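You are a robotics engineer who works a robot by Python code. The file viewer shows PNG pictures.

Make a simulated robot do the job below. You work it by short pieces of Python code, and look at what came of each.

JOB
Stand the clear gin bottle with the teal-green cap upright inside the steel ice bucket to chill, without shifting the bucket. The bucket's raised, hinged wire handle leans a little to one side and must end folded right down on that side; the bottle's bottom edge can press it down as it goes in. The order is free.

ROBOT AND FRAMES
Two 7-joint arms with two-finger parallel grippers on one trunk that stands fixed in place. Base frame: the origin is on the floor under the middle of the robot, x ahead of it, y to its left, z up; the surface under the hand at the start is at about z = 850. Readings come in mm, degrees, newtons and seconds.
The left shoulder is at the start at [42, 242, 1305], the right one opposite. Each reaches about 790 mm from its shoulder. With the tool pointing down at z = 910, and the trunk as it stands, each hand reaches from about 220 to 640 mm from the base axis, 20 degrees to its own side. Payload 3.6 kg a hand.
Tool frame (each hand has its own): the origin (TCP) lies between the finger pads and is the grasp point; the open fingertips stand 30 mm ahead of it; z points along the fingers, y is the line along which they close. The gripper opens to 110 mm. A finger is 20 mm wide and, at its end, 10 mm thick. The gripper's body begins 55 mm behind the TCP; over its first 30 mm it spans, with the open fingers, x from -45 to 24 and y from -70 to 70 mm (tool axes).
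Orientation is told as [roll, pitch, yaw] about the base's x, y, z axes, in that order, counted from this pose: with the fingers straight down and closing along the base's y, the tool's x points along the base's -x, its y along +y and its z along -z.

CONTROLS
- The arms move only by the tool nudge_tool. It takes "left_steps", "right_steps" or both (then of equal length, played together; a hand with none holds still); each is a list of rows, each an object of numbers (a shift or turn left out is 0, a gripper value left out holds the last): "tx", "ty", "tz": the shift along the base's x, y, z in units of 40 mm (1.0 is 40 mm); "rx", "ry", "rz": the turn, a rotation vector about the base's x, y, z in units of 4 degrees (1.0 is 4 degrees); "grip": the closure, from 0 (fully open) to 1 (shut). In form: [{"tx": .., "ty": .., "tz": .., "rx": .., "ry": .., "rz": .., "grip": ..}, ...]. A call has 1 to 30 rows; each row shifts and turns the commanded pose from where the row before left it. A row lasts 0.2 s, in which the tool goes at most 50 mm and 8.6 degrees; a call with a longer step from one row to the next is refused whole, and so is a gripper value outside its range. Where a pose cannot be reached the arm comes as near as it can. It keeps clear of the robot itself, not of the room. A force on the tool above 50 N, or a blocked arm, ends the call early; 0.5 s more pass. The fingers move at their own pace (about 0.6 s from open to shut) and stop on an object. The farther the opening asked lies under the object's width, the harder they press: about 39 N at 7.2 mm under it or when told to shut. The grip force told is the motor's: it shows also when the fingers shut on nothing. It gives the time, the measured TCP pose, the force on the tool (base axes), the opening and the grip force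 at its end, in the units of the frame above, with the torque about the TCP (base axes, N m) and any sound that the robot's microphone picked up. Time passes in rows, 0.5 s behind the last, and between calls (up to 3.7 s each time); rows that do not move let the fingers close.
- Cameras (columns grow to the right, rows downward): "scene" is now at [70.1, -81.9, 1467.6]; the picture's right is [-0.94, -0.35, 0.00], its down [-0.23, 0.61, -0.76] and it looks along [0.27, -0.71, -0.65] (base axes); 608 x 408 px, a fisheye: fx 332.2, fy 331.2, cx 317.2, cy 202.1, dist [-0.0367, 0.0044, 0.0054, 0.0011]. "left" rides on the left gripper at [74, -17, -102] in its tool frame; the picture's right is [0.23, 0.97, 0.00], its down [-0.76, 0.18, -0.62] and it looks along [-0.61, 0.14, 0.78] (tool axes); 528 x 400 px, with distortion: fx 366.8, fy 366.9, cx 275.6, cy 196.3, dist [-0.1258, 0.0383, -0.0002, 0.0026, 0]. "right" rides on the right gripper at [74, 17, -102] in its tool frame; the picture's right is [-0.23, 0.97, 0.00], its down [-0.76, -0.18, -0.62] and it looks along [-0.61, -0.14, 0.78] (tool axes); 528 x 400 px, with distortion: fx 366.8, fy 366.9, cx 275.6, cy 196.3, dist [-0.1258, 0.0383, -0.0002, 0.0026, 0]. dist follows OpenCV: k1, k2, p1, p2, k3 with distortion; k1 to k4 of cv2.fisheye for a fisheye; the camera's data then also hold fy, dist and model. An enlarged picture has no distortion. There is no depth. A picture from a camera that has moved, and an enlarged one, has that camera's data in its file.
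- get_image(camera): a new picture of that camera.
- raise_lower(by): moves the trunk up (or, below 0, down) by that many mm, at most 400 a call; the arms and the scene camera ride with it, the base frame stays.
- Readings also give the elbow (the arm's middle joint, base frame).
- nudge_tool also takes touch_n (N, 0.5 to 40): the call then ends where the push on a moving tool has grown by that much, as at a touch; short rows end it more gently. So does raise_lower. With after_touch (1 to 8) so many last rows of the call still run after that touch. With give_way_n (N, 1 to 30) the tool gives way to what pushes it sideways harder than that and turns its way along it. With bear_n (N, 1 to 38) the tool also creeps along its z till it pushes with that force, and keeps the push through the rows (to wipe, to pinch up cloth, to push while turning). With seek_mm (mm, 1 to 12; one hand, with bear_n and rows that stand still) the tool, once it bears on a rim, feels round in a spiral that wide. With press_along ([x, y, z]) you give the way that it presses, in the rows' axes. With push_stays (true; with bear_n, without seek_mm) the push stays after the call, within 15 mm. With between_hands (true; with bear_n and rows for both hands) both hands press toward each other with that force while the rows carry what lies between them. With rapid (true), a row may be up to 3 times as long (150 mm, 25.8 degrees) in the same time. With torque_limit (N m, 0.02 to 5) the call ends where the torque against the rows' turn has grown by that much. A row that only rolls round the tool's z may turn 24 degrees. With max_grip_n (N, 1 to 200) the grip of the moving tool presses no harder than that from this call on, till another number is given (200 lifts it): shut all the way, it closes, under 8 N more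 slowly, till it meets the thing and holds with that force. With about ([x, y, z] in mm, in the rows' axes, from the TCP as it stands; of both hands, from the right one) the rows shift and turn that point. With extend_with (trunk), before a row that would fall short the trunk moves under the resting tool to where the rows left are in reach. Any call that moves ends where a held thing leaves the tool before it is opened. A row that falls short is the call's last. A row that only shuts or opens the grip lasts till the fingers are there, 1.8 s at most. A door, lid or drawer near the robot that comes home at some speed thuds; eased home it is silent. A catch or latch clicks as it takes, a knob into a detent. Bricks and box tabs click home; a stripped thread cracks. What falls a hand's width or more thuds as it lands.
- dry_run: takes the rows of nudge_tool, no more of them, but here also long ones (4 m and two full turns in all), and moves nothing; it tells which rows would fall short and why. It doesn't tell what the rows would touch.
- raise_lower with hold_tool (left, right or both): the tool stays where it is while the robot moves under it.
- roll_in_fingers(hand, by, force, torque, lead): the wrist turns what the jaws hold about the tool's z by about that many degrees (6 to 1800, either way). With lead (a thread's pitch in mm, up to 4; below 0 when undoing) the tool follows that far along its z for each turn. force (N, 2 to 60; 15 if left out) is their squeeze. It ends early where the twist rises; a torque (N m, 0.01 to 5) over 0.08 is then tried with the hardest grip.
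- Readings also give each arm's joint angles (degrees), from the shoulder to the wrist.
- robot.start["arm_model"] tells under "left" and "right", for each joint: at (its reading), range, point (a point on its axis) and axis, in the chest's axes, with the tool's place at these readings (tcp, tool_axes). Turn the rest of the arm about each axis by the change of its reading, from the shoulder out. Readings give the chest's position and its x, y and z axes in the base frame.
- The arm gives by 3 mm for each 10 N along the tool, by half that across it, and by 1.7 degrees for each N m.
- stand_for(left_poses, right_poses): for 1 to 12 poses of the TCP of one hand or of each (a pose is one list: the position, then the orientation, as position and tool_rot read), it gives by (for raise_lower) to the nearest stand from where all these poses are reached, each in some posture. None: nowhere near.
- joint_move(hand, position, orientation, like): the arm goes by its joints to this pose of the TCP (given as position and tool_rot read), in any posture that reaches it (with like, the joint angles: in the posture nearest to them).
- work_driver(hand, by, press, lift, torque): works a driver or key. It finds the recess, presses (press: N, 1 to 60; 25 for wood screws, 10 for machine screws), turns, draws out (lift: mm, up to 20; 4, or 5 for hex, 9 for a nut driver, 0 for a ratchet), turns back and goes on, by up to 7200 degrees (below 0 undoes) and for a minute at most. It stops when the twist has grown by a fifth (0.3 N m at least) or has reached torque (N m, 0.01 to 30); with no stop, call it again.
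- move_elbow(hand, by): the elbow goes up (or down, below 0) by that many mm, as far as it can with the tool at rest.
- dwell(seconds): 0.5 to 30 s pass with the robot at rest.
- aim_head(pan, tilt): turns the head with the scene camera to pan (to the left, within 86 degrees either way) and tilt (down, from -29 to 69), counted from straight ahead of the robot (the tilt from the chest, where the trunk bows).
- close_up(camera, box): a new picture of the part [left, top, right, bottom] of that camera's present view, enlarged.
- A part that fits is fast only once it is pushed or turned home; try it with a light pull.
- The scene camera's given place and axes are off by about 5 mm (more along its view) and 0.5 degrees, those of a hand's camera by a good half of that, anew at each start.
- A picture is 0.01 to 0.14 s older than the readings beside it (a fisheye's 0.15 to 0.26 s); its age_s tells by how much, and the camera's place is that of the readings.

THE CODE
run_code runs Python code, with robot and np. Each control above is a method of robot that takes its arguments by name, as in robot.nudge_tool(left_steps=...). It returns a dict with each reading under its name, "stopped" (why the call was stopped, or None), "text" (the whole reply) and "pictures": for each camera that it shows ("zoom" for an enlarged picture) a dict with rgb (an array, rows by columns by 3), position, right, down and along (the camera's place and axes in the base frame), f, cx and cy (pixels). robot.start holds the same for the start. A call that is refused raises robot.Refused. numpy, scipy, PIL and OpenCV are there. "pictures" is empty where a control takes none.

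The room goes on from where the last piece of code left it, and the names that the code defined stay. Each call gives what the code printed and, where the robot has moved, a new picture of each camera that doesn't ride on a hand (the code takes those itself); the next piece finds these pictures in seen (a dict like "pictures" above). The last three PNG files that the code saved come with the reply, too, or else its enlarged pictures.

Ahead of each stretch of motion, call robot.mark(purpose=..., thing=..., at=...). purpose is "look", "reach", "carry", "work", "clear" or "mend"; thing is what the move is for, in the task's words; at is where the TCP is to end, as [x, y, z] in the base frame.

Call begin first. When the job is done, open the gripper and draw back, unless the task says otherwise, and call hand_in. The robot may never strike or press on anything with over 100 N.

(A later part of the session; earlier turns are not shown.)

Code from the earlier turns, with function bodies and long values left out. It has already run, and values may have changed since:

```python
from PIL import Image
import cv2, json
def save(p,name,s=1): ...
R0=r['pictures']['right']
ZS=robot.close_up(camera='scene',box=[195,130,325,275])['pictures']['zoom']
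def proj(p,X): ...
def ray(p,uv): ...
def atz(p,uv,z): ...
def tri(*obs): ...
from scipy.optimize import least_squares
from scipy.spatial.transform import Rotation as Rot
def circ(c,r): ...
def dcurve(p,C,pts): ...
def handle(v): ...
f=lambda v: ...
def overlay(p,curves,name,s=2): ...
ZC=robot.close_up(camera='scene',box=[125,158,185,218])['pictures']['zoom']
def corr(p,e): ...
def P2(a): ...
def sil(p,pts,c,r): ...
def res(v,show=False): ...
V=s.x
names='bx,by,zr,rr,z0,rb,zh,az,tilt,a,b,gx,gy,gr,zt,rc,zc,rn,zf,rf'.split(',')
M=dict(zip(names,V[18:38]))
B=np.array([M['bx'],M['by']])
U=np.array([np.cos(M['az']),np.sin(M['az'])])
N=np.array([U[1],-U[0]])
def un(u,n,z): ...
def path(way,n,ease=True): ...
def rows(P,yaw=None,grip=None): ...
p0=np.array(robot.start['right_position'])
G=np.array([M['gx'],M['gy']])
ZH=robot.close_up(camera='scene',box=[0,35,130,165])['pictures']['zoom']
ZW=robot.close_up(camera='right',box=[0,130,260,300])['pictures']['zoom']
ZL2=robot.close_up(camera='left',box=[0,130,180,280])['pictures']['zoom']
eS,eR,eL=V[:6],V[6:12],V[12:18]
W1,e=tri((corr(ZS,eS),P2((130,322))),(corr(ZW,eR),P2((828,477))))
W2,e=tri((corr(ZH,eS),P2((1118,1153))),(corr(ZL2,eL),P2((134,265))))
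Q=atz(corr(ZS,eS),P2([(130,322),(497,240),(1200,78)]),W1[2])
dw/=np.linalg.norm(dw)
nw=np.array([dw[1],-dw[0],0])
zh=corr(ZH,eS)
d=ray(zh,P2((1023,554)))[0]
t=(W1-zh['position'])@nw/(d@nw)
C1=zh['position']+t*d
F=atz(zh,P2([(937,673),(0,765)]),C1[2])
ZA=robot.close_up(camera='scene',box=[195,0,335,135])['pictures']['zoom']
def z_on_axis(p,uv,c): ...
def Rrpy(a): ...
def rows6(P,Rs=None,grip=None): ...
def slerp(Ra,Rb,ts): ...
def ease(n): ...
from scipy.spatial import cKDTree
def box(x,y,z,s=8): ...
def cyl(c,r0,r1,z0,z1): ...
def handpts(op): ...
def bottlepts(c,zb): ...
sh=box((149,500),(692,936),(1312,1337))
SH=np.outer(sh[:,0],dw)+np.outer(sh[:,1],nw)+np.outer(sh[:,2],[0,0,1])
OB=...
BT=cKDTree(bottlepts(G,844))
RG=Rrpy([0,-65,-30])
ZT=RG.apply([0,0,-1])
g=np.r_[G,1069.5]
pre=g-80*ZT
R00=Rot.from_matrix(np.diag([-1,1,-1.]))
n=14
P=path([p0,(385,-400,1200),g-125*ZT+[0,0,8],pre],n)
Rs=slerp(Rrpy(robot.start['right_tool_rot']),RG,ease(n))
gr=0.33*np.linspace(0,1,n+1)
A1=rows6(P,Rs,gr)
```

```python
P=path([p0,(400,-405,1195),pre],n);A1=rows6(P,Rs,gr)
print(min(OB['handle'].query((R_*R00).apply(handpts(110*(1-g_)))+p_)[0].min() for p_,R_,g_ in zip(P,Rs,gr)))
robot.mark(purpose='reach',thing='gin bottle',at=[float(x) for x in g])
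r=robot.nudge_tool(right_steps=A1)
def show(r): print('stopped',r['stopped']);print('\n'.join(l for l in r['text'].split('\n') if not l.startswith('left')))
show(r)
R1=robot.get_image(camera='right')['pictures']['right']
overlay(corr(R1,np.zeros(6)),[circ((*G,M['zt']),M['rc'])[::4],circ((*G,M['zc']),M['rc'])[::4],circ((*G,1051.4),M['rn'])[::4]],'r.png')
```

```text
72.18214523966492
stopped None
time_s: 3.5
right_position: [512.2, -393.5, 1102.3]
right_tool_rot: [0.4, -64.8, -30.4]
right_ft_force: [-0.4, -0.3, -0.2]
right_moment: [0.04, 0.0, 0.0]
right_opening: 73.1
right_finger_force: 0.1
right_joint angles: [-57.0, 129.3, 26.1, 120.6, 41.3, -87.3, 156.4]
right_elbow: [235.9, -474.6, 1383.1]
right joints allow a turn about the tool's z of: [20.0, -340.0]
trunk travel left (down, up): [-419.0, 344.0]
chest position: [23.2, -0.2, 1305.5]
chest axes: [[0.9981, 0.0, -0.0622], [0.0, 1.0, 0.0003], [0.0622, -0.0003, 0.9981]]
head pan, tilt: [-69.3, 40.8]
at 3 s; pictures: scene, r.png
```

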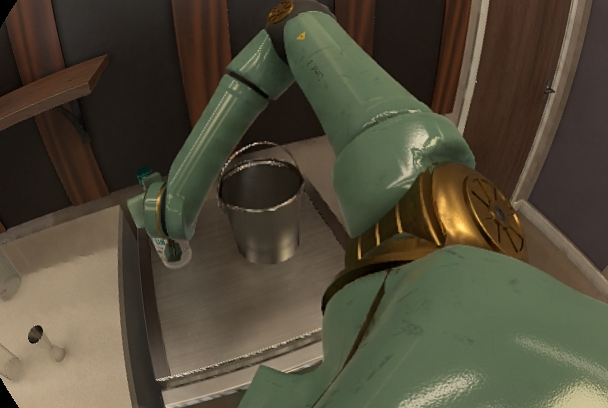

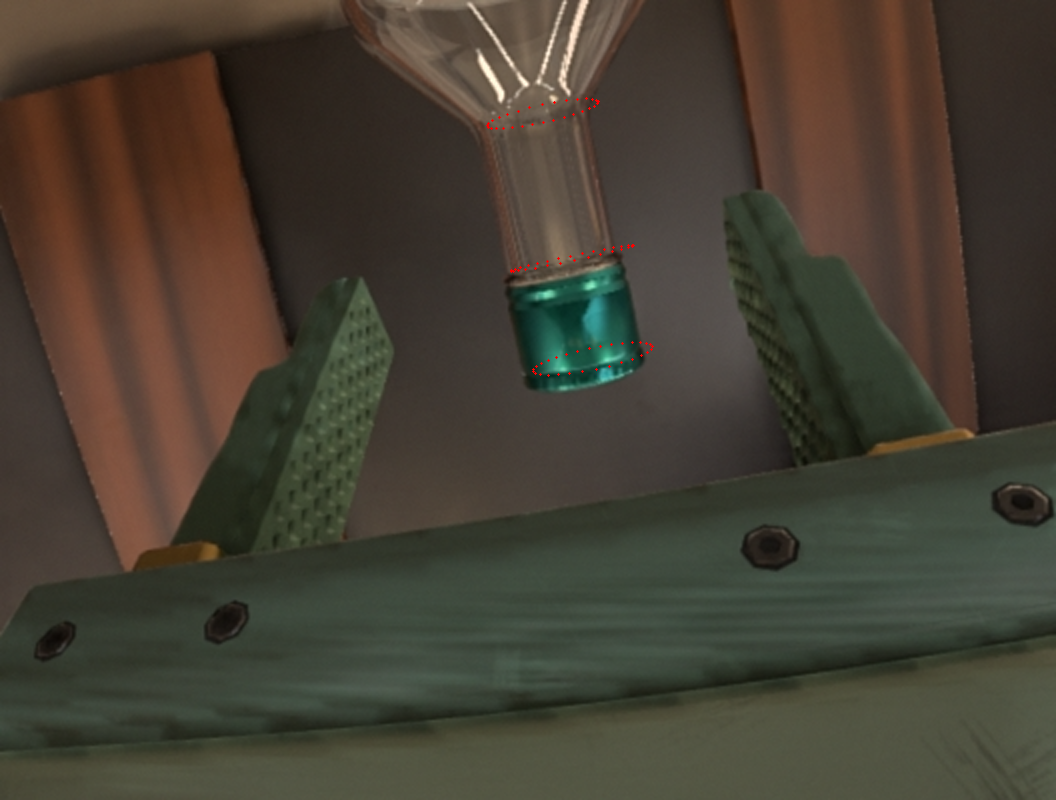

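```python
r1=r
Z1=robot.close_up(camera='right',box=[150,0,420,205])['pictures']['zoom']
def toolR(r): return Rrpy(r['right_tool_rot'])*R00
op=r['right_opening']
tips=toolR(r).apply([(x,y,30) for x in(10,-10) for y in(-op/2,op/2)])+r['right_position']
print((proj(Z1,tips)+.5)*2-.5)
save(Z1,'z1.png',2)
```

```text
[[141.47698628 531.23840421]
 [813.63873216 388.20848701]
 [205.85663198 677.77610234]
 [828.40505353 556.19180339]]
at 3 s; pictures: z1.png
```

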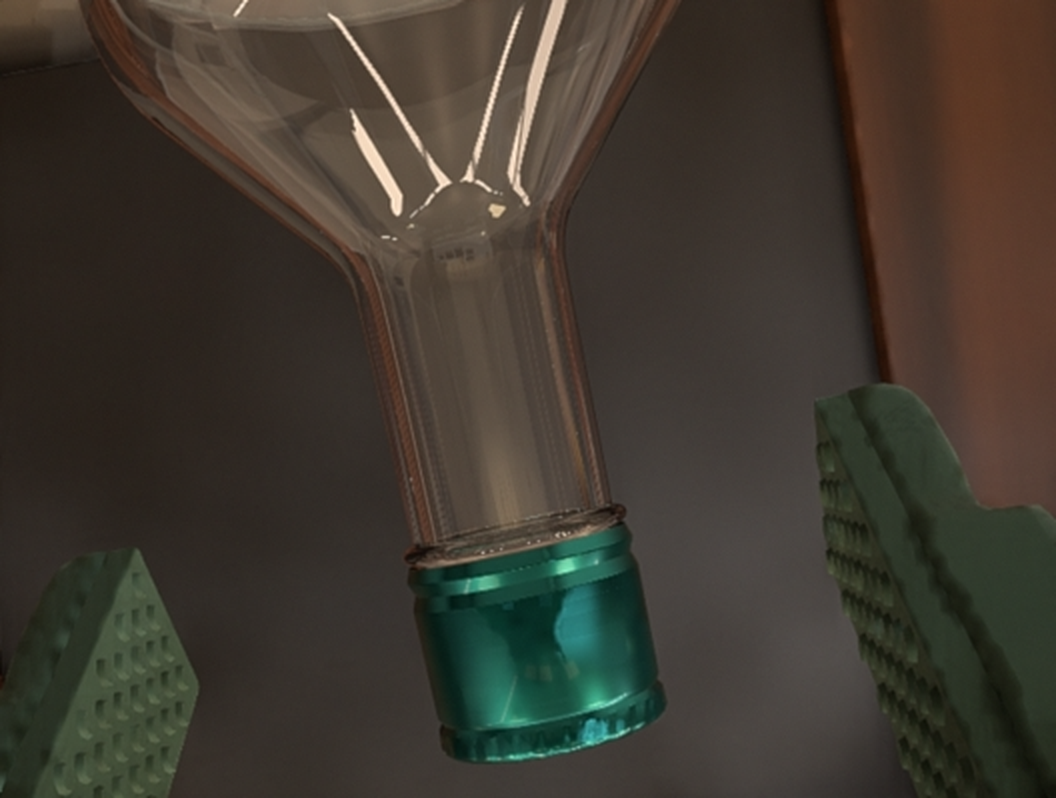

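```python
def eRfor(e,r):
    R=Rrpy(r['right_tool_rot']);return np.r_[R.apply(e[:3]),R.apply(e[3:])]
def res2(v,show=False):
    a=res(v[:44],show);m=dict(zip(names,v[18:38]));c=(m['gx'],m['gy'])
    e=eRfor(v[6:12],r1);z1=corr(Z1,e);rr=corr(R1,e)
    b=[((proj(z1,tips[:3])-P2([(137,548),(815,402),(199,688)]))/2).ravel(),
       sil(z1,P2([(365,330),(407,530),(572,300),(607,490)]),c,m['rn'])/.4,
       dcurve(z1,circ((*c,m['zt']),m['rc']),P2([(480,763),(540,760),(600,745),(645,726)]))/2,
       dcurve(z1,circ((*c,m['zc']),m['rc']),P2([(460,562),(520,553),(580,538)]))/3,
       proj(rr,v[44:47])[0]-P2((212,53)),proj(corr(ZS,v[:6]),v[44:47])[0]-P2((130,322)),proj(corr(ZW,v[6:12]),v[44:47])[0]-P2((828,477))]
    if show: print([x.round(1) for x in b])
    return np.concatenate([a]+b)
s=least_squares(res2,np.r_[V,W1],x_scale=np.r_[[3,3,3,.3,.3,.3]*3,np.ones(7),.01,.01,np.ones(20)]);V2=s.x;res2(V2,True)
sd=np.sqrt(np.diag(np.linalg.inv(s.jac.T@s.jac)))
print(V2[:18].round(2))
for n_,x,d in zip(names,V2[18:38],sd[18:38]): print(n_,round(x,3),round(d,3))
print(np.degrees(V2[25:27]))
M=dict(zip(names,V2[18:38]));G=np.array([M['gx'],M['gy']]);eS,eR=V2[:6],V2[6:12]
print('neck',z_on_axis(corr(Z1,eRfor(eR,r1)),P2([(352,280),(567,218),(408,545),(612,503)]),G))
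```

```text
prior [ 0.9 -0.9 -0.9 -0.5  0.7 -1.3 -0.6  0.5 -0.3 -1.  -0.4  0.3 -1.  -0.3
 -0.4 -0.2  1.  -0.7 -0.   0. ]
rim [-0.9 -0.9 -0.9 -1.2 -0.1  0.2  0.3 -0.6 -1.2 -1.4 -0.6  0.7  0.7  0.8
 -0.2  0.4  0.4  0.2  0.7  0.5  0.5  0.4  0.2  1.6  1.4 -0.2 -0.4 -0.3
 -0.3 -0.6 -0.1]
base [-0.6  0.4  0.2  0.1 -0.3  0.1  0.4 -0.4 -0.2 -0.4 -0.4  0.5  0.9]
floor [ 0.3  0.6 -0.5 -0.5  0.6  0.  -0.1 -0.6 -0.1  0. ]
h [ 0.6  0.5  0.2 -0.6 -0.2 -0.3 -0.2 -0.3  0.3 -0.1  0.2  0.6 -0.5 -0.4
 -0.4  0.5  0.4  0.2 -0.   0.8  0.5 -0.4 -0.5  0.3 -0.7 -1.3  0.6  0. ]
bsil [ 0.2 -0.3 -0.7 -1.3 -0.3 -0.3  0.4  0.7 -0.4 -0.3  1.   0.2 -0.2  0.2]
neck [-0.1 -0.1  0.1 -0.1  0.1  0.8  1.4  0.3]
cap [ 0.   0.1 -0.4 -0.1  0.2 -0.8  0.   0.1  0.1  0.2  0.3 -0.2 -0.2  0.1
  0.3  0.4 -0.1 -0.5 -0.   0.1]
bb [ 0.   0.4  0.1  0.  -0.2 -0.9  0.3 -0.2 -0.3  0.  -0.2  0.2  0.2 -0.
 -0.7]
pts [-0.6 -0.5 -0.3 -0.8  0.   0.   0.  -0.5 -0.  -0.3  0.2  0.1]
[array([ 0.5, -1.1, -1.3,  0.4,  1.1,  0.2]), array([-0.5,  0.1, -0.4, -0.5]), array([-0.4,  0.4,  0.1, -0.4]), array([-0.2,  0.2, -0. ]), array([-1.1, -1. ]), array([ 0.2, -0.7]), array([1. , 0.8])]
[ 3.64 -3.45 -3.78 -0.17  0.26 -0.46 -1.36  1.02 -0.76 -0.19 -0.07  0.06
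 -2.16 -0.73 -0.78 -0.04  0.2  -0.15]
bx 380.602 0.716
by -572.539 0.769
zr 1035.982 1.025
rr 92.135 0.355
z0 849.578 1.172
rb 79.1 0.629
zh 1019.513 1.779
az 1.012 0.015
tilt 0.323 0.022
a 100.827 0.505
b 98.067 1.949
gx 572.227 0.789
gy -428.836 0.665
gr 41.127 0.221
zt 1118.951 0.451
rc 16.384 0.3
zc 1091.589 0.458
rn 14.341 0.169
zf 853.599 2.404
rf 79.119 0.789
[57.96851111 18.49853602]
neck [1052.50294862 1050.732879   1088.48848784 1088.62193101]
at 3 s; pictures: none, as the robot has not moved
```

```python
B=np.array([M['bx'],M['by']]);U=np.array([np.cos(M['az']),np.sin(M['az'])]);N=np.array([U[1],-U[0]])
g=np.r_[G,1070]
robot.mark(purpose='reach',thing='gin bottle',at=[float(x) for x in g])
P=path([r1['right_position'],g],6)
r=robot.nudge_tool(right_steps=rows6(P,None,np.linspace(.33,.5,7))+[dict(grip=.62),dict(grip=1.0),dict(grip=1.0)])
show(r);r2=r
R2=robot.get_image(camera='right')['pictures']['right']
overlay(corr(R2,eRfor(eR,r)),[circ((*G,M['zt']),M['rc'])[::4],circ((*G,M['zc']),M['rc'])[::4],circ((*G,1051.4),M['rn'])[::4]],'r.png')
```

```text
stopped None
time_s: 6.7
right_position: [573.3, -427.1, 1071.2]
right_tool_rot: [-0.1, -65.0, -30.2]
right_ft_force: [-0.1, -0.4, -1.0]
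right_mean force: [-0.38, -0.42, -0.04]
right_moment: [0.08, -0.1, -0.03]
right_opening: 29.7
right_finger_force: 39.4
right_joint angles: [-65.1, 134.0, 27.6, 102.4, 35.2, -72.5, 152.9]
right_elbow: [264.1, -456.9, 1362.0]
right joints allow a turn about the tool's z of: [20.0, -340.0]
trunk travel left (down, up): [-419.0, 344.0]
chest position: [23.4, -0.4, 1305.5]
chest axes: [[0.998, 0.0, -0.0625], [0.0, 1.0, 0.0004], [0.0625, -0.0004, 0.998]]
head pan, tilt: [-69.3, 40.8]
at 7 s; pictures: scene, r.png
```

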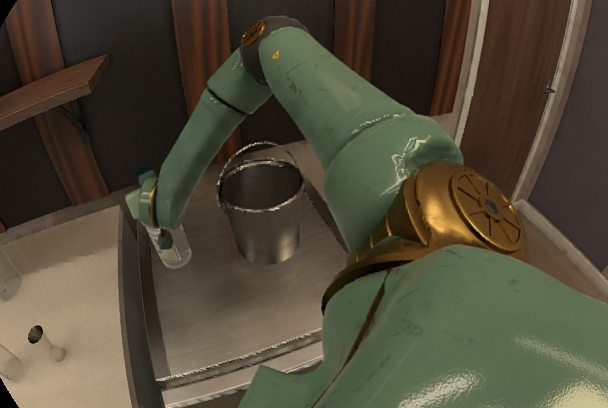

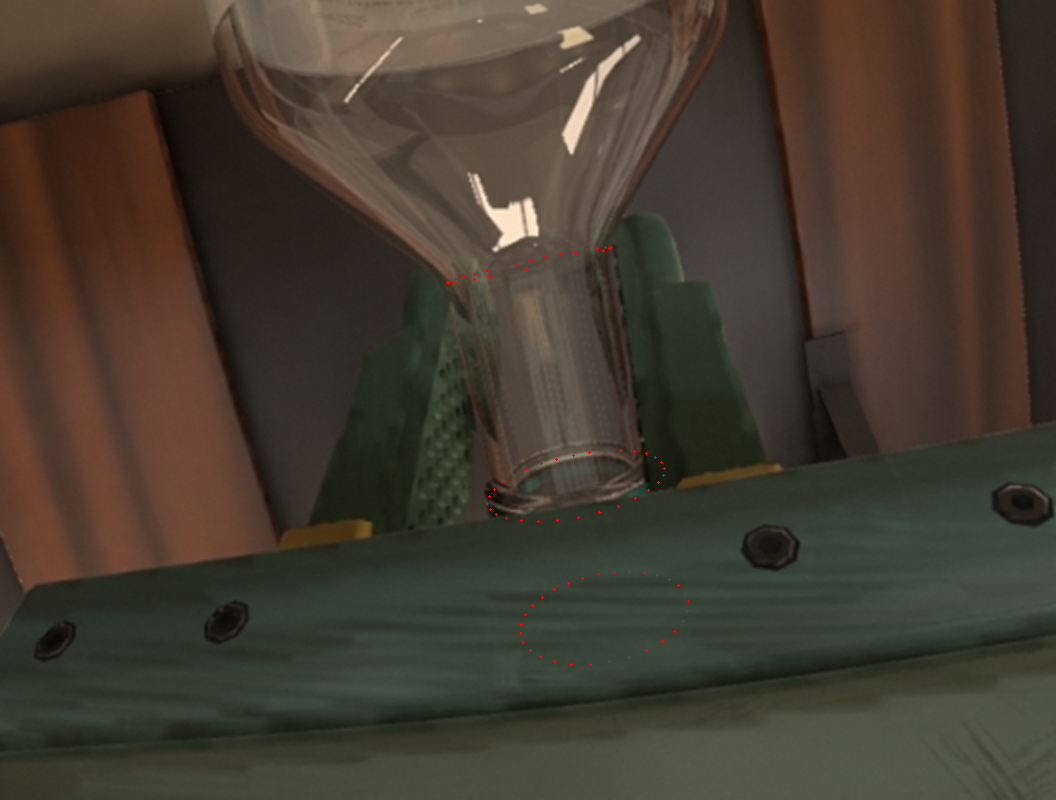

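```python
OB['bucket']=cKDTree(cyl(B,80,97,850,1037));OB['handle']=cKDTree(handle([M[k] for k in 'bx by zh az tilt a b'.split()]))
pg=np.array(r2['right_position']);DROP=pg[2]-850
u0,n0=(pg[:2]-B)@U,(pg[:2]-B)@N;print(u0,n0,DROP)
P=path([pg,un(u0-1,n0-2,1100),un(205,45,1195),un(165,-15,1275),un(90,-45,1312),un(0,-32,1314)],18)
A2=rows6(P)
for p_ in P:
    X=(RG*R00).apply(handpts(30))+p_;Y=bottlepts(p_[:2],p_[2]-DROP)
    print(p_.round(),{k:round(t.query(X)[0].min()) for k,t in OB.items()},{k:round(t.query(Y)[0].min()) for k,t in OB.items()})
W=[P[-1],un(0,20,1300),un(0,55,1270),un(0,139,1265),un(0,139,1230),un(0,139,1275),un(0,0,1275),un(0,0,1075),un(0,-70,1120)]
print(robot.dry_run(right_steps=A2+rows(np.array(W)))['text'])
```

```text
225.50071936257356 86.22215436398764 221.20000000000005
[ 573. -427. 1071.] {'shelf': 172, 'bucket': 69, 'handle': 64} {'shelf': 192, 'bucket': 103, 'handle': 108}
[ 573. -427. 1080.] {'shelf': 164, 'bucket': 74, 'handle': 67} {'shelf': 184, 'bucket': 102, 'handle': 108}
[ 572. -427. 1094.] {'shelf': 152, 'bucket': 83, 'handle': 73} {'shelf': 170, 'bucket': 101, 'handle': 107}
[ 569. -427. 1112.] {'shelf': 137, 'bucket': 95, 'handle': 80} {'shelf': 153, 'bucket': 100, 'handle': 104}
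[ 562. -426. 1133.] {'shelf': 121, 'bucket': 111, 'handle': 90} {'shelf': 134, 'bucket': 95, 'handle': 99}
[ 551. -424. 1156.] {'shelf': 104, 'bucket': 130, 'handle': 103} {'shelf': 115, 'bucket': 87, 'handle': 89}
[ 536. -423. 1181.] {'shelf': 91, 'bucket': 145, 'handle': 120} {'shelf': 98, 'bucket': 77, 'handle': 78}
[ 520. -423. 1206.] {'shelf': 87, 'bucket': 159, 'handle': 140} {'shelf': 90, 'bucket': 66, 'handle': 65}
[ 500. -423. 1232.] {'shelf': 96, 'bucket': 177, 'handle': 153} {'shelf': 94, 'bucket': 53, 'handle': 50}
[ 477. -424. 1256.] {'shelf': 102, 'bucket': 196, 'handle': 164} {'shelf': 112, 'bucket': 39, 'handle': 36}
[ 454. -425. 1276.] {'shelf': 112, 'bucket': 213, 'handle': 175} {'shelf': 133, 'bucket': 32, 'handle': 31}
[ 430. -435. 1293.] {'shelf': 133, 'bucket': 226, 'handle': 184} {'shelf': 148, 'bucket': 36, 'handle': 29}
[ 407. -454. 1307.] {'shelf': 160, 'bucket': 234, 'handle': 190} {'shelf': 170, 'bucket': 48, 'handle': 28}
[ 389. -474. 1312.] {'shelf': 184, 'bucket': 236, 'handle': 190} {'shelf': 192, 'bucket': 54, 'handle': 27}
[ 376. -493. 1313.] {'shelf': 205, 'bucket': 233, 'handle': 188} {'shelf': 211, 'bucket': 55, 'handle': 27}
[ 367. -513. 1314.] {'shelf': 223, 'bucket': 231, 'handle': 186} {'shelf': 229, 'bucket': 55, 'handle': 28}
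[ 360. -532. 1314.] {'shelf': 239, 'bucket': 230, 'handle': 186} {'shelf': 244, 'bucket': 56, 'handle': 27}
[ 356. -546. 1314.] {'shelf': 251, 'bucket': 228, 'handle': 185} {'shelf': 255, 'bucket': 59, 'handle': 24}
[ 353. -556. 1314.] {'shelf': 259, 'bucket': 228, 'handle': 184} {'shelf': 262, 'bucket': 60, 'handle': 21}
every row is in reach
at 7 s; pictures: scene
```

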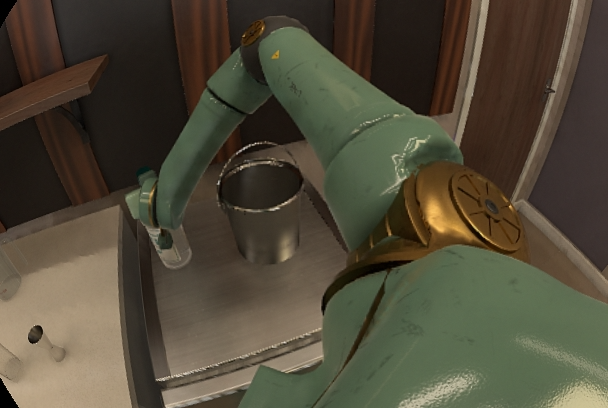

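```python
robot.mark(purpose='carry',thing='gin bottle',at=[float(x) for x in P[-1]])
r=robot.nudge_tool(right_steps=A2);show(r);r3=r
R3=robot.get_image(camera='right')['pictures']['right'];save(R3,'r.png',2)
Z3=robot.close_up(camera='scene',box=[180,80,360,275])['pictures']['zoom']
p_=np.array(r['right_position'])
def hcurve(t): return handle([M['bx'],M['by'],M['zh'],M['az'],np.radians(t),M['a'],M['b']])
BK=[circ((*B,M['zr']),M['rr']),circ((*B,M['z0']),M['rb'])]
overlay(corr(Z3,eS),BK+[hcurve(18.5),circ((p_[0],p_[1],p_[2]-DROP+2),40)[::2]],'z.png')
```

```text
stopped None
time_s: 11.3
right_position: [352.8, -555.1, 1315.0]
right_tool_rot: [0.1, -64.7, -30.0]
right_ft_force: [0.2, -0.2, -12.6]
right_moment: [0.02, 0.05, 0.01]
right_opening: 29.7
right_finger_force: 38.8
right_joint angles: [53.9, 128.9, -48.0, 133.4, 63.3, -49.1, 88.9]
right_elbow: [-83.3, -497.7, 1434.4]
right joints allow a turn about the tool's z of: [90.0, -290.0]
trunk travel left (down, up): [-419.0, 344.0]
chest position: [24.4, -2.3, 1306.6]
chest axes: [[0.998, 0.0001, -0.0628], [0.0, 1.0, 0.0011], [0.0628, -0.0011, 0.998]]
head pan, tilt: [-69.3, 40.8]
at 11 s; pictures: scene, r.png, z.png
```

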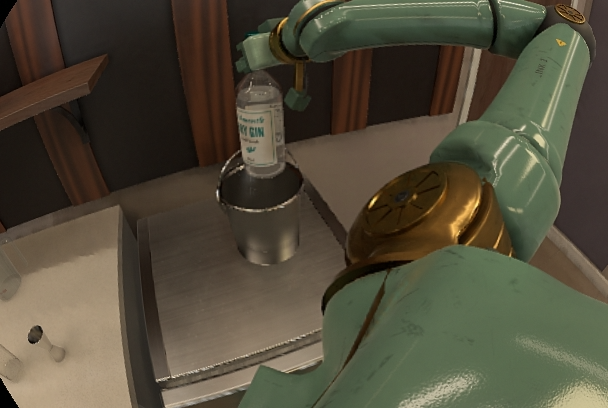

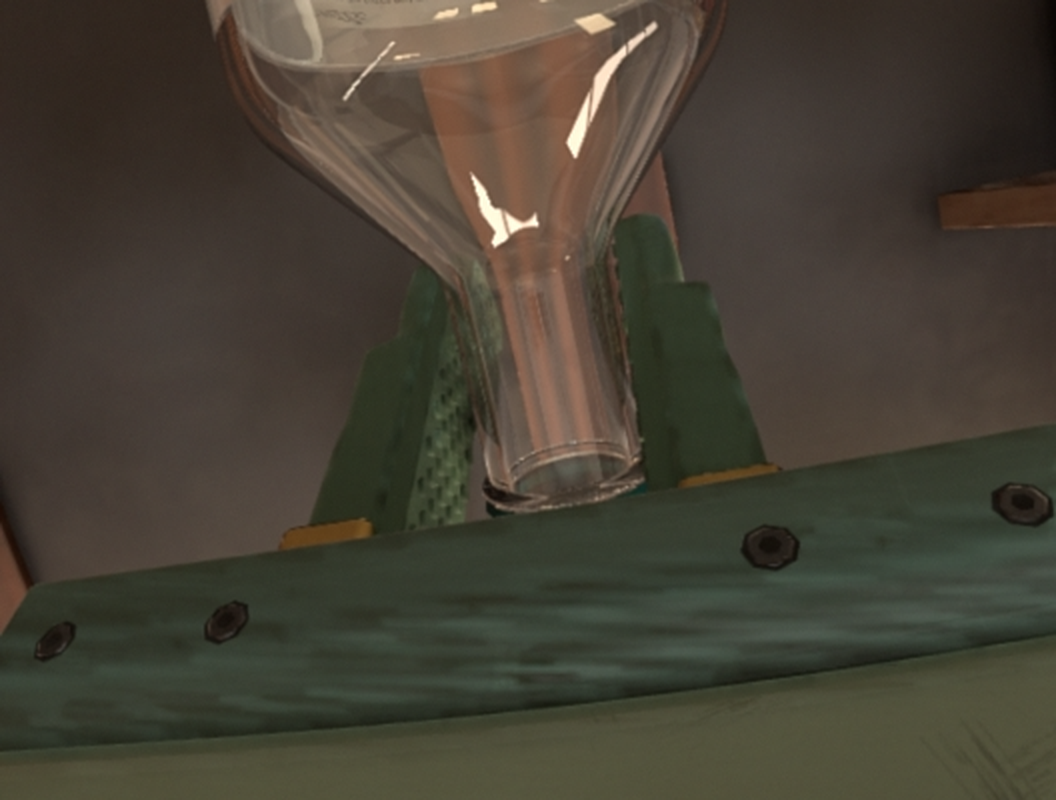

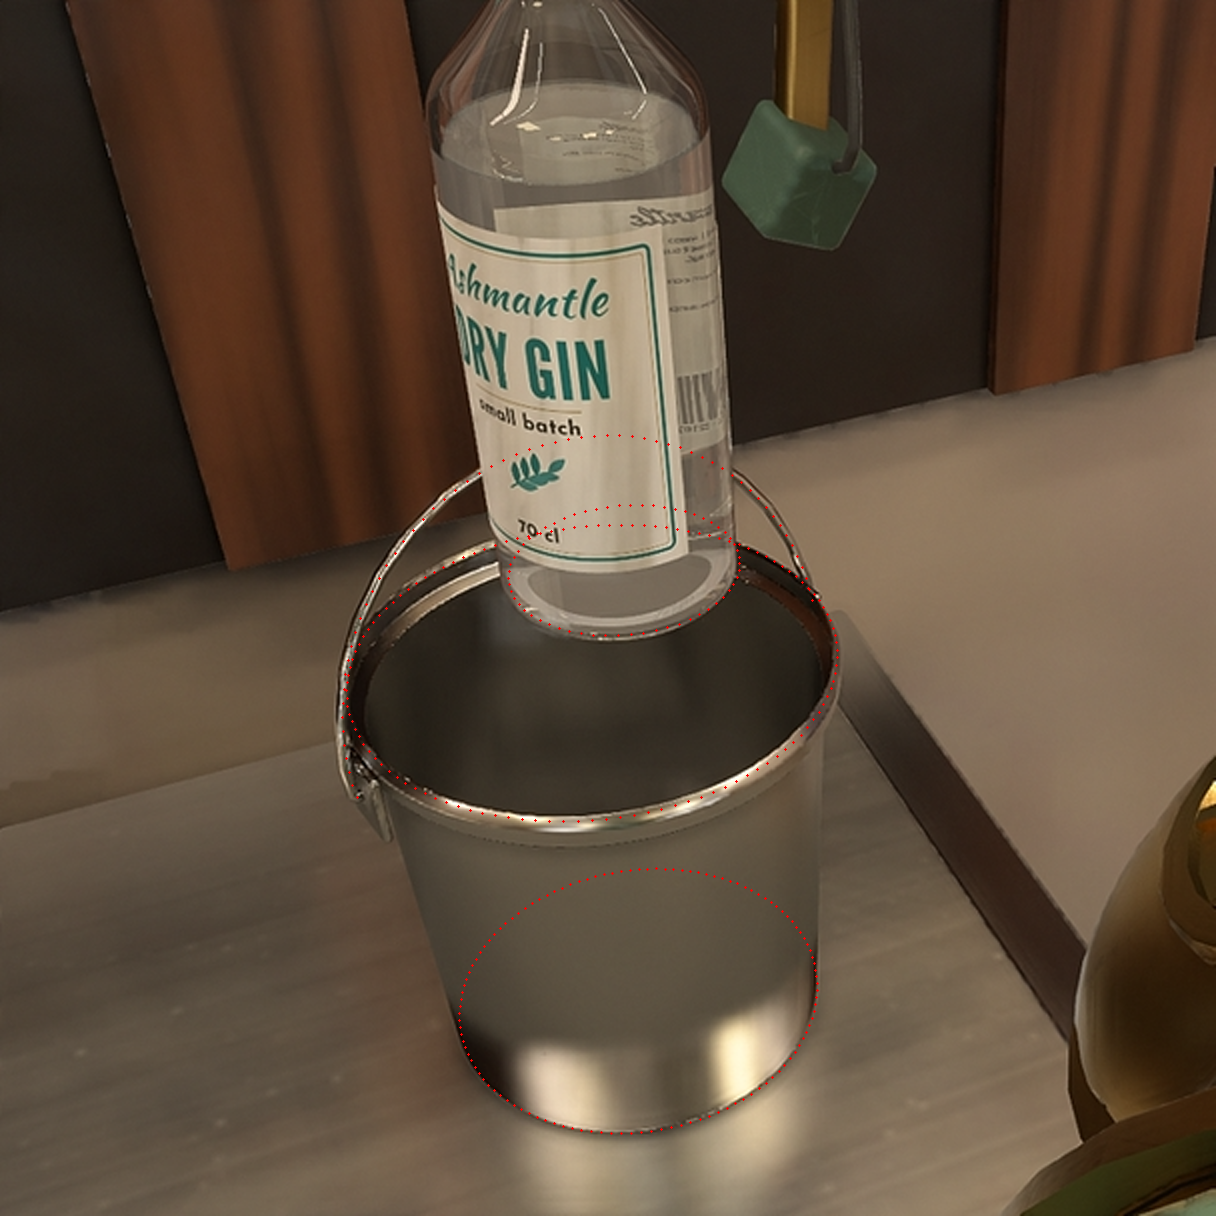

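```python
DROP=221.8
P=path([r3['right_position'],un(0,-5,1096+DROP),un(0,22,1096+DROP),un(0,35,1090+DROP),un(0,45,1081+DROP)],16,ease=False)
robot.mark(purpose='work',thing="bucket's wire handle",at=[float(x) for x in P[-1]])
r=robot.nudge_tool(right_steps=rows6(P),touch_n=2.5);show(r);r4=r
Z4=robot.close_up(camera='scene',box=[185,115,335,275])['pictures']['zoom']
p_=np.array(r['right_position']);print((p_[:2]-B)@U,(p_[:2]-B)@N,p_[2]-DROP)
overlay(corr(Z4,eS),BK+[hcurve(53),circ((p_[0],p_[1],p_[2]-DROP+2),40)[::2]],'z.png')
```

```text
stopped None
time_s: 15.2
right_position: [418.8, -596.5, 1300.9]
right_tool_rot: [0.1, -64.7, -30.0]
right_ft_force: [-0.2, 0.0, -11.1]
right_moment: [-0.04, 0.04, -0.02]
right_opening: 29.5
right_finger_force: 39.2
right_joint angles: [44.9, 115.4, -41.6, 118.1, 61.5, -49.5, 83.8]
right_elbow: [-17.8, -532.5, 1405.5]
right joints allow a turn about the tool's z of: [90.0, -320.0]
trunk travel left (down, up): [-419.0, 344.0]
chest position: [24.4, -2.4, 1306.6]
chest axes: [[0.998, 0.0001, -0.0629], [0.0, 1.0, 0.0012], [0.0629, -0.0012, 0.998]]
head pan, tilt: [-69.3, 40.8]
-0.05379357145521063 45.09100199631106 1079.1000000000001
at 15 s; pictures: scene, z.png
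```

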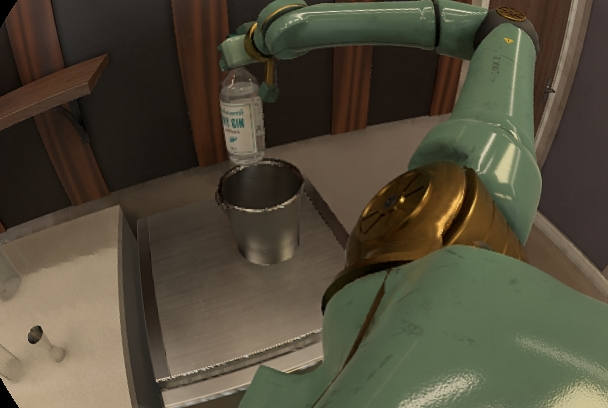

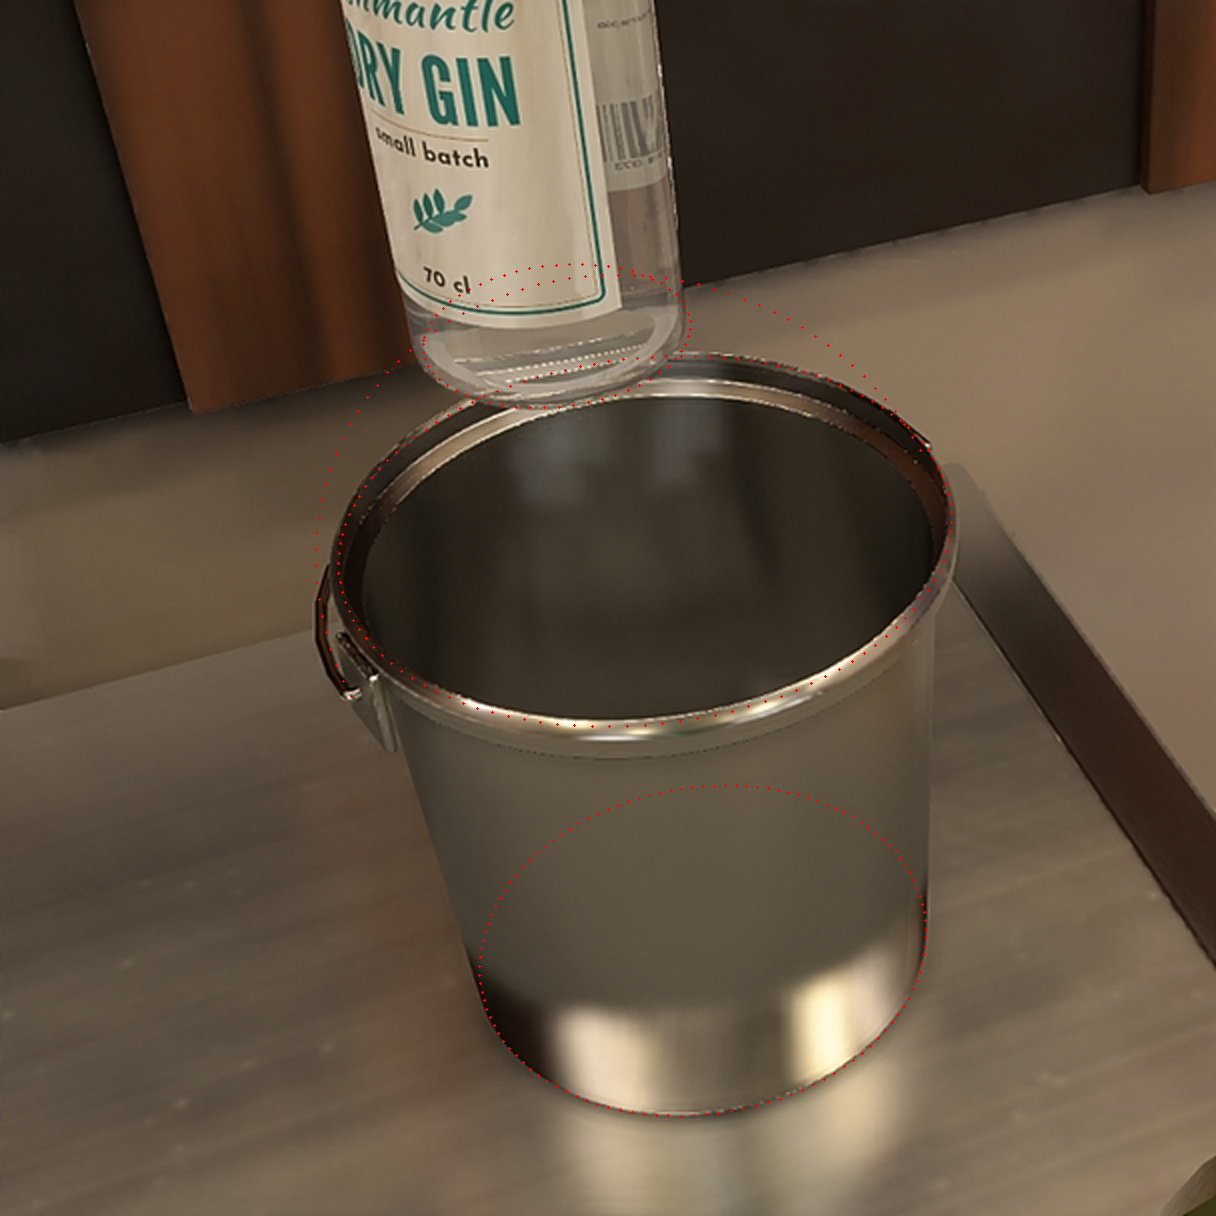

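```python
Z5=robot.close_up(camera='scene',box=[205,180,245,220])['pictures']['zoom']
sc=6;x0,y0,x1,y1=220,220,340,420
im=cv2.resize(np.asarray(Z5['rgb']).astype(np.uint8)[y0:y1,x0:x1],None,fx=sc,fy=sc,interpolation=cv2.INTER_CUBIC);im2=im.copy()
for t,c in[(70,(255,0,0)),(80,(255,255,0)),(90,(0,255,0)),(100,(0,255,255)),(110,(0,0,255)),(120,(255,0,255))]:
    Uv=(proj(corr(Z5,eS),hcurve(t)[:300:6])-[x0,y0]+.5)*sc
    for q in Uv: cv2.circle(im2,(int(q[0]),int(q[1])),2,c,-1)
Image.fromarray(np.hstack([im,im2])).save('z.png')
```

```text
at 15 s; pictures: z.png
```

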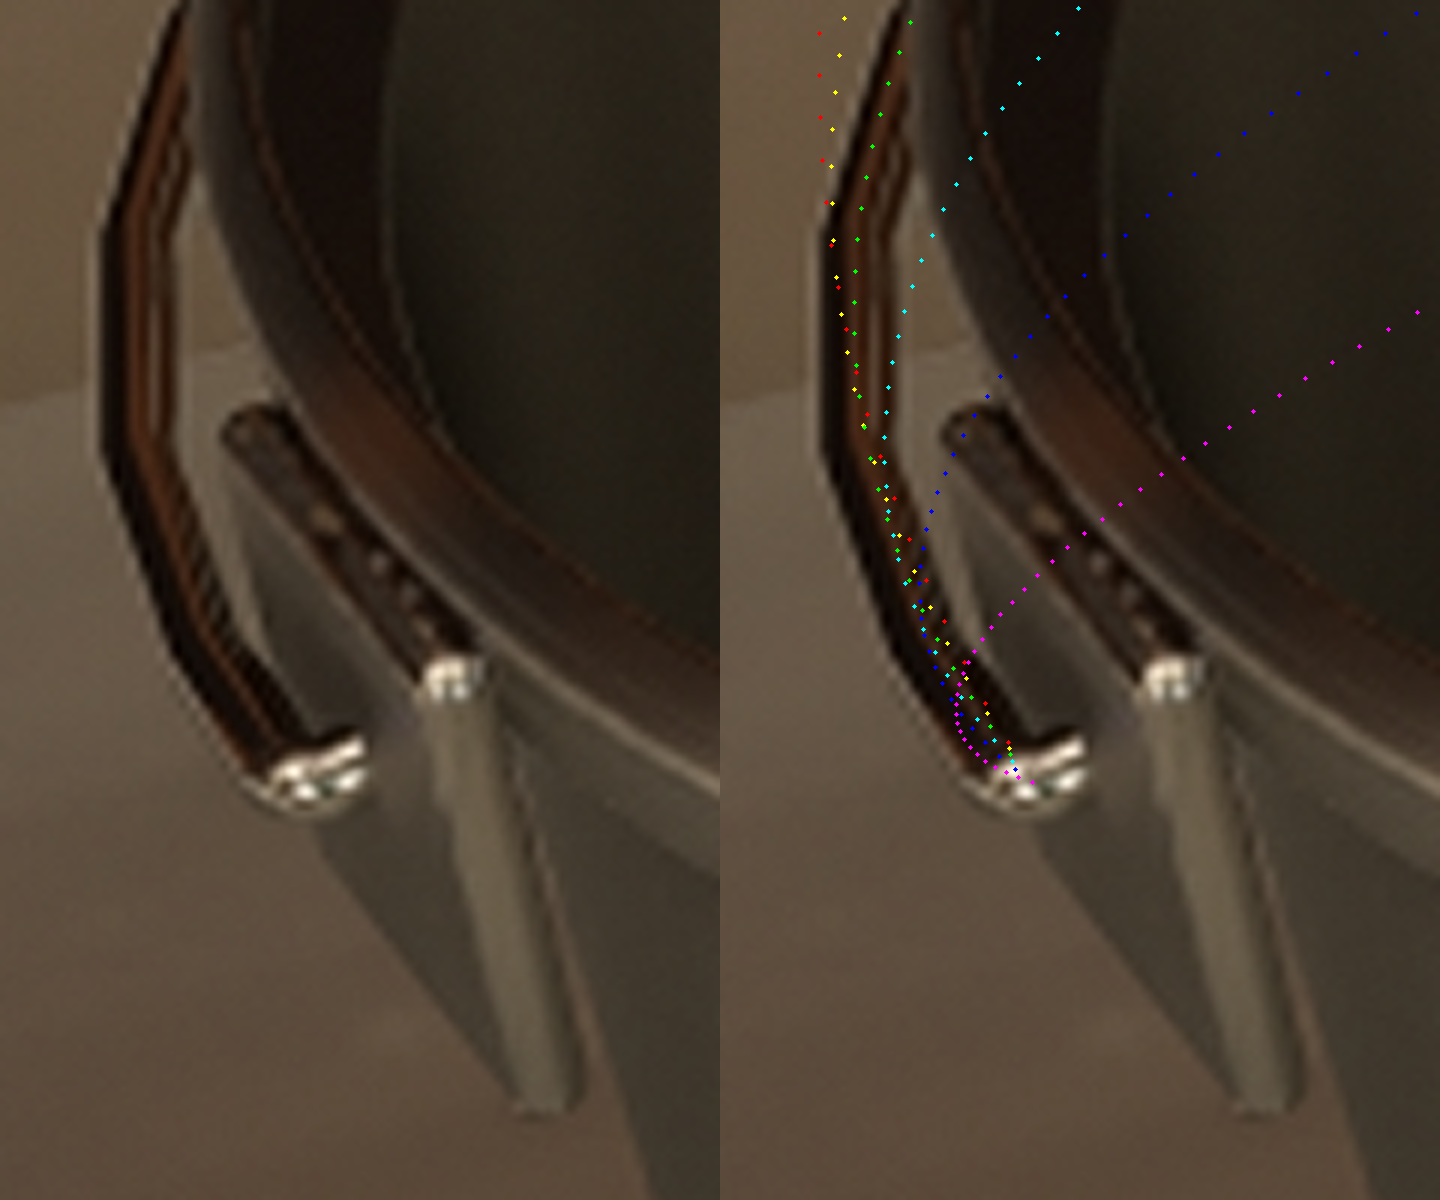

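```python
P=path([r4['right_position'],un(0,14,1058+DROP),un(0,-3,1005+DROP),un(0,-4,868+DROP)],12)
A4=rows6(P)
pe=un(0,-4,850+DROP)
PR=path([pe,pe-45*ZT+[0,0,8],pe-75*ZT+[0,0,45],pe-85*ZT+[0,0,130]],8)
for p_ in list(P)+[pe]:
    X=(RG*R00).apply(handpts(30))+p_;Y=bottlepts(p_[:2],p_[2]-DROP)
    print(p_.round(),round(OB['bucket'].query(X)[0].min()),round(OB['bucket'].query(Y)[0].min()))
print(robot.dry_run(right_steps=A4+rows(np.array([P[-1],pe]))+rows(PR))['text'])
```

```text
[ 419. -596. 1301.] 207 43
[ 412. -592. 1297.] 203 43
[ 401. -585. 1290.] 196 44
[ 391. -579. 1277.] 184 46
[ 383. -574. 1257.] 164 52
[ 378. -571. 1231.] 140 49
[ 378. -571. 1205.] 115 47
[ 378. -571. 1180.] 91 44
[ 377. -571. 1155.] 68 42
[ 377. -570. 1132.] 49 39
[ 377. -570. 1113.] 36 38
[ 377. -570. 1098.] 30 36
[ 377. -570. 1090.] 26 36
[ 377. -570. 1072.] 19 34
right hand would fall short: row 19, 20 (row 19: joint 4 at its end (1 is at the shoulder); short by 20.0 mm and 0.0 degrees; the last pose is in reach with the trunk moved by 50.0 mm; with extend_with the robot looks for a place from which the rows are in reach)
at 15 s; pictures: scene
```

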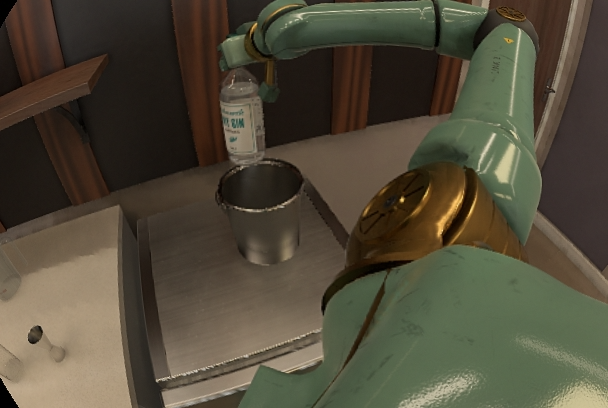

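```python
robot.mark(purpose='carry',thing='gin bottle',at=[float(x) for x in un(0,-4,853+DROP)])
r=robot.nudge_tool(right_steps=A4);show(r)
if r['stopped'] is None and r['right_ft_force'][2]<-9:
    r=robot.nudge_tool(right_steps=[dict(tz=-3.5/40)]*2+[dict(tz=-2/40)]*8,touch_n=5);show(r)
r5=r
Z6=robot.close_up(camera='scene',box=[185,115,345,275])['pictures']['zoom']
overlay(corr(Z6,eS),BK,'z.png')
R6=robot.get_image(camera='right')['pictures']['right'];save(R6,'r.png',2)
```

```text
stopped None
time_s: 18.1
right_position: [377.0, -568.5, 1091.7]
right_tool_rot: [0.0, -64.7, -29.9]
right_ft_force: [0.8, 0.4, -11.2]
right_moment: [0.01, -0.06, -0.03]
right_opening: 29.6
right_finger_force: 39.4
right_joint angles: [58.2, 105.3, -90.0, 124.7, 6.0, -54.5, 127.1]
right_elbow: [-2.5, -551.1, 1337.3]
right joints allow a turn about the tool's z of: [50.0, -360.0]
trunk travel left (down, up): [-419.0, 344.0]
chest position: [24.5, -2.3, 1306.6]
chest axes: [[0.998, 0.0001, -0.0629], [0.0, 1.0, 0.0012], [0.0629, -0.0012, 0.998]]
head pan, tilt: [-69.3, 40.8]
stopped stopped in row 9 (right hand): the force on the tool changed by as much as was asked; the commanded pose now lies on the row's line, as far along as the tool got
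time_s: 20.4
right_position: [378.8, -569.0, 1075.6]
right_tool_rot: [0.1, -64.7, -29.9]
right_ft_force: [-0.9, 1.5, -9.9]
right_moment: [-0.01, -0.04, 0.03]
right_opening: 29.6
right_finger_force: 38.8
right_joint angles: [57.7, 103.4, -92.1, 123.0, 2.9, -55.1, 130.3]
right_elbow: [5.4, -552.6, 1330.7]
right joints allow a turn about the tool's z of: [50.0, -360.0]
trunk travel left (down, up): [-419.0, 344.0]
chest position: [24.1, -1.9, 1306.6]
chest axes: [[0.998, 0.0001, -0.0626], [0.0, 1.0, 0.0008], [0.0626, -0.0008, 0.998]]
head pan, tilt: [-69.3, 40.8]
stopped in row 9 (right hand): the force on the tool changed by as much as was asked; the commanded pose now lies on the row's line, as far along as the tool got
at 20 s; pictures: scene, z.png, r.png
```

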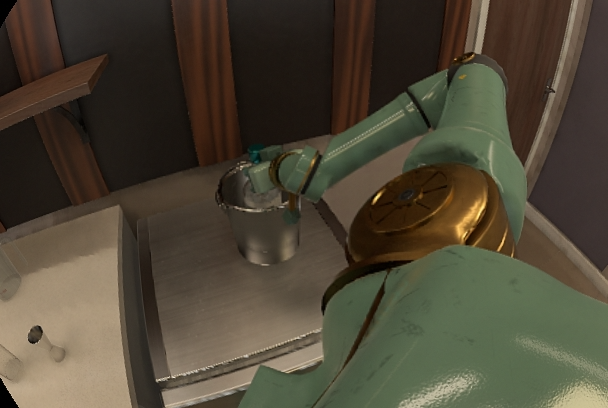

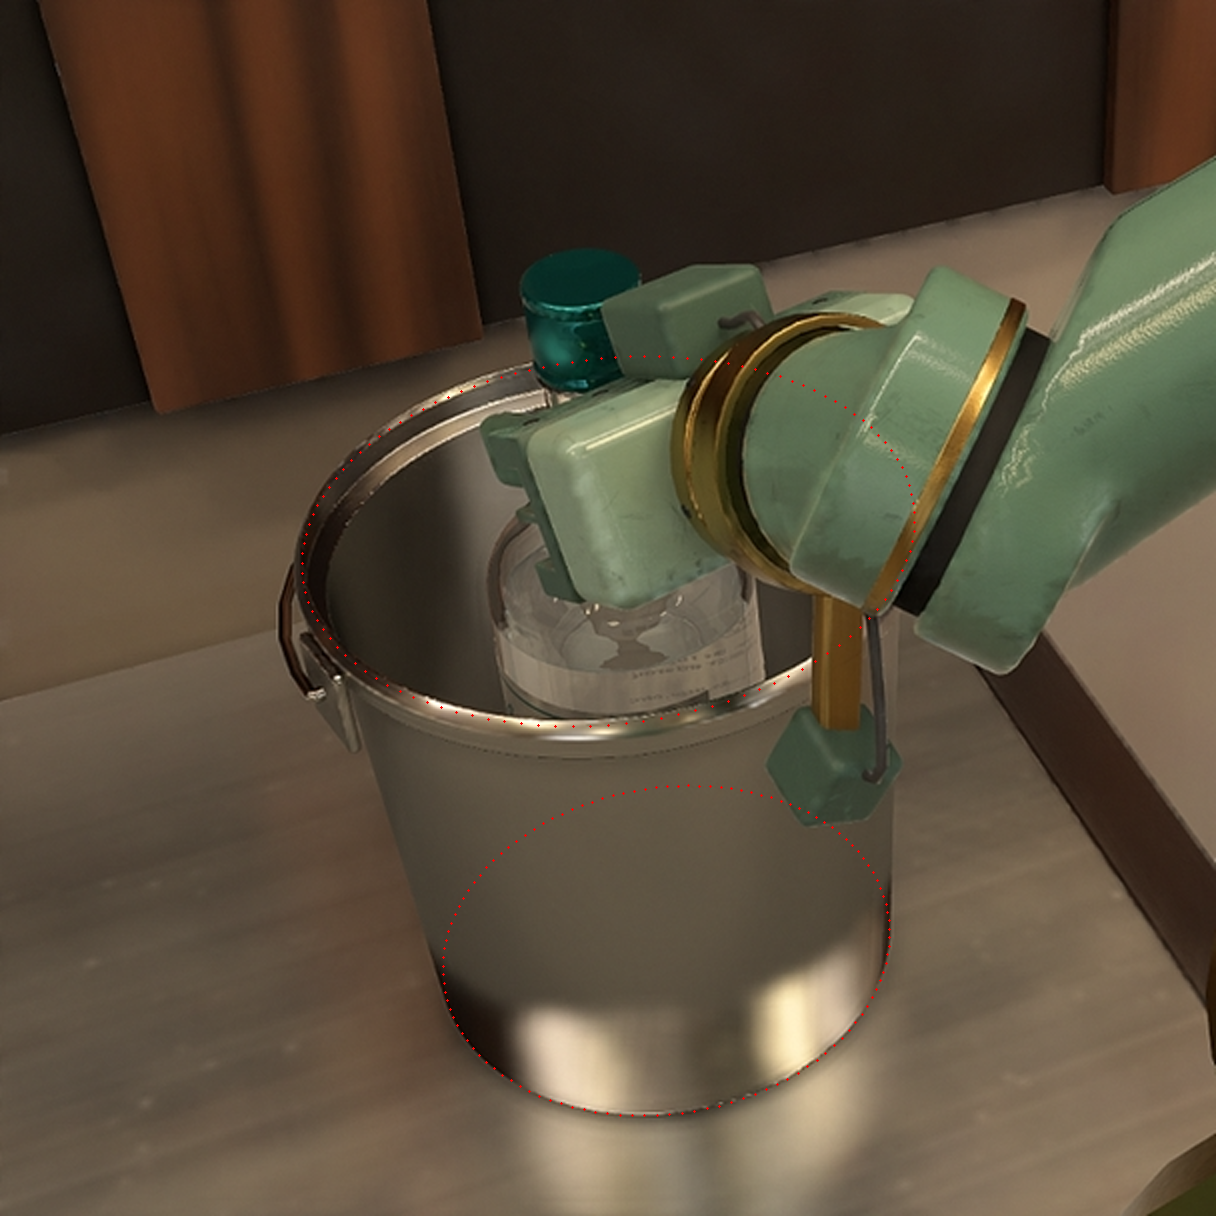

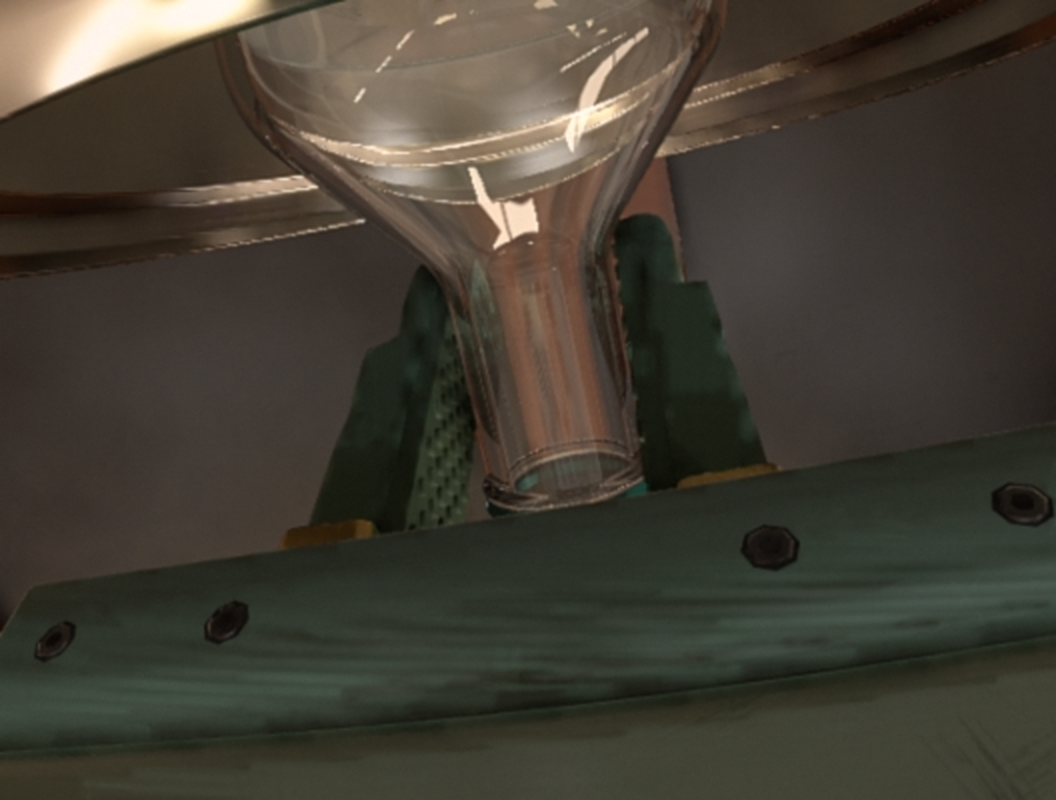

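```python
pe=np.array(r5['right_position'])-[0,0,1.8];N3=np.r_[N,0]
n=9;PR=path([pe,pe-18*N3+[0,0,45],pe-32*N3+[0,0,110],pe-40*N3+[0,0,175]],n)
Rs=slerp(RG,Rrpy([0,-45,-30]),np.clip((PR[:,2]-pe[2]-40)/135,0,1));gr=np.clip(np.linspace(.2,-.3,n+1),0,1)
A5=rows6(PR,Rs,gr)
BT=cKDTree(bottlepts(pe[:2],853))
cl=[(round(BT.query(X)[0].min()),round(OB['bucket'].query(X)[0].min())) for X in[(R_*R00).apply(handpts(110*(1-g_)))+p_ for p_,R_,g_ in zip(PR,Rs,gr)]];print(cl)
d=robot.dry_run(right_steps=[dict(tz=-1.8/40)]+A5)['text'];print(d)
if d.startswith('every row') and np.min(cl)>=5:
    r=robot.nudge_tool(right_steps=[dict(tz=-1.8/40)]);print(r['right_position'],r['right_ft_force'])
    if r['right_ft_force'][2]>-8:
        robot.mark(purpose='clear',thing='gin bottle',at=[float(x) for x in PR[-1]])
        r=robot.nudge_tool(right_steps=[dict(grip=.2)]+A5);show(r)
        Z7=robot.close_up(camera='scene',box=[185,115,345,275])['pictures']['zoom'];overlay(corr(Z7,eS),BK+[circ((*pe[:2],M['zt']+3),M['rc'])[::4]],'z.png')
        R7=robot.get_image(camera='right')['pictures']['right'];save(R7,'r.png',2)
```

```text
[(18, 19), (25, 26), (33, 40), (36, 57), (37, 86), (44, 113), (61, 137), (80, 158), (95, 175), (104, 184)]
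every row is in reach
[378.6, -569.0, 1075.5] [0.1, 0.2, -4.3]
stopped None
time_s: 25.2
right_position: [343.7, -550.1, 1248.0]
right_tool_rot: [0.0, -45.0, -30.2]
right_ft_force: [0.1, 0.1, 0.2]
right_moment: [0.0, -0.01, -0.03]
right_opening: 110.1
right_finger_force: 0.0
right_joint angles: [37.3, 131.7, -43.7, 128.7, 84.5, -44.3, 76.1]
right_elbow: [-47.0, -487.7, 1476.4]
right joints allow a turn about the tool's z of: [90.0, -250.0]
trunk travel left (down, up): [-419.0, 344.0]
chest position: [22.9, -0.4, 1307.1]
chest axes: [[0.9981, 0.0, -0.0622], [0.0, 1.0, 0.0002], [0.0622, -0.0002, 0.9981]]
head pan, tilt: [-69.3, 40.8]
at 25 s; pictures: scene, z.png, r.png
```

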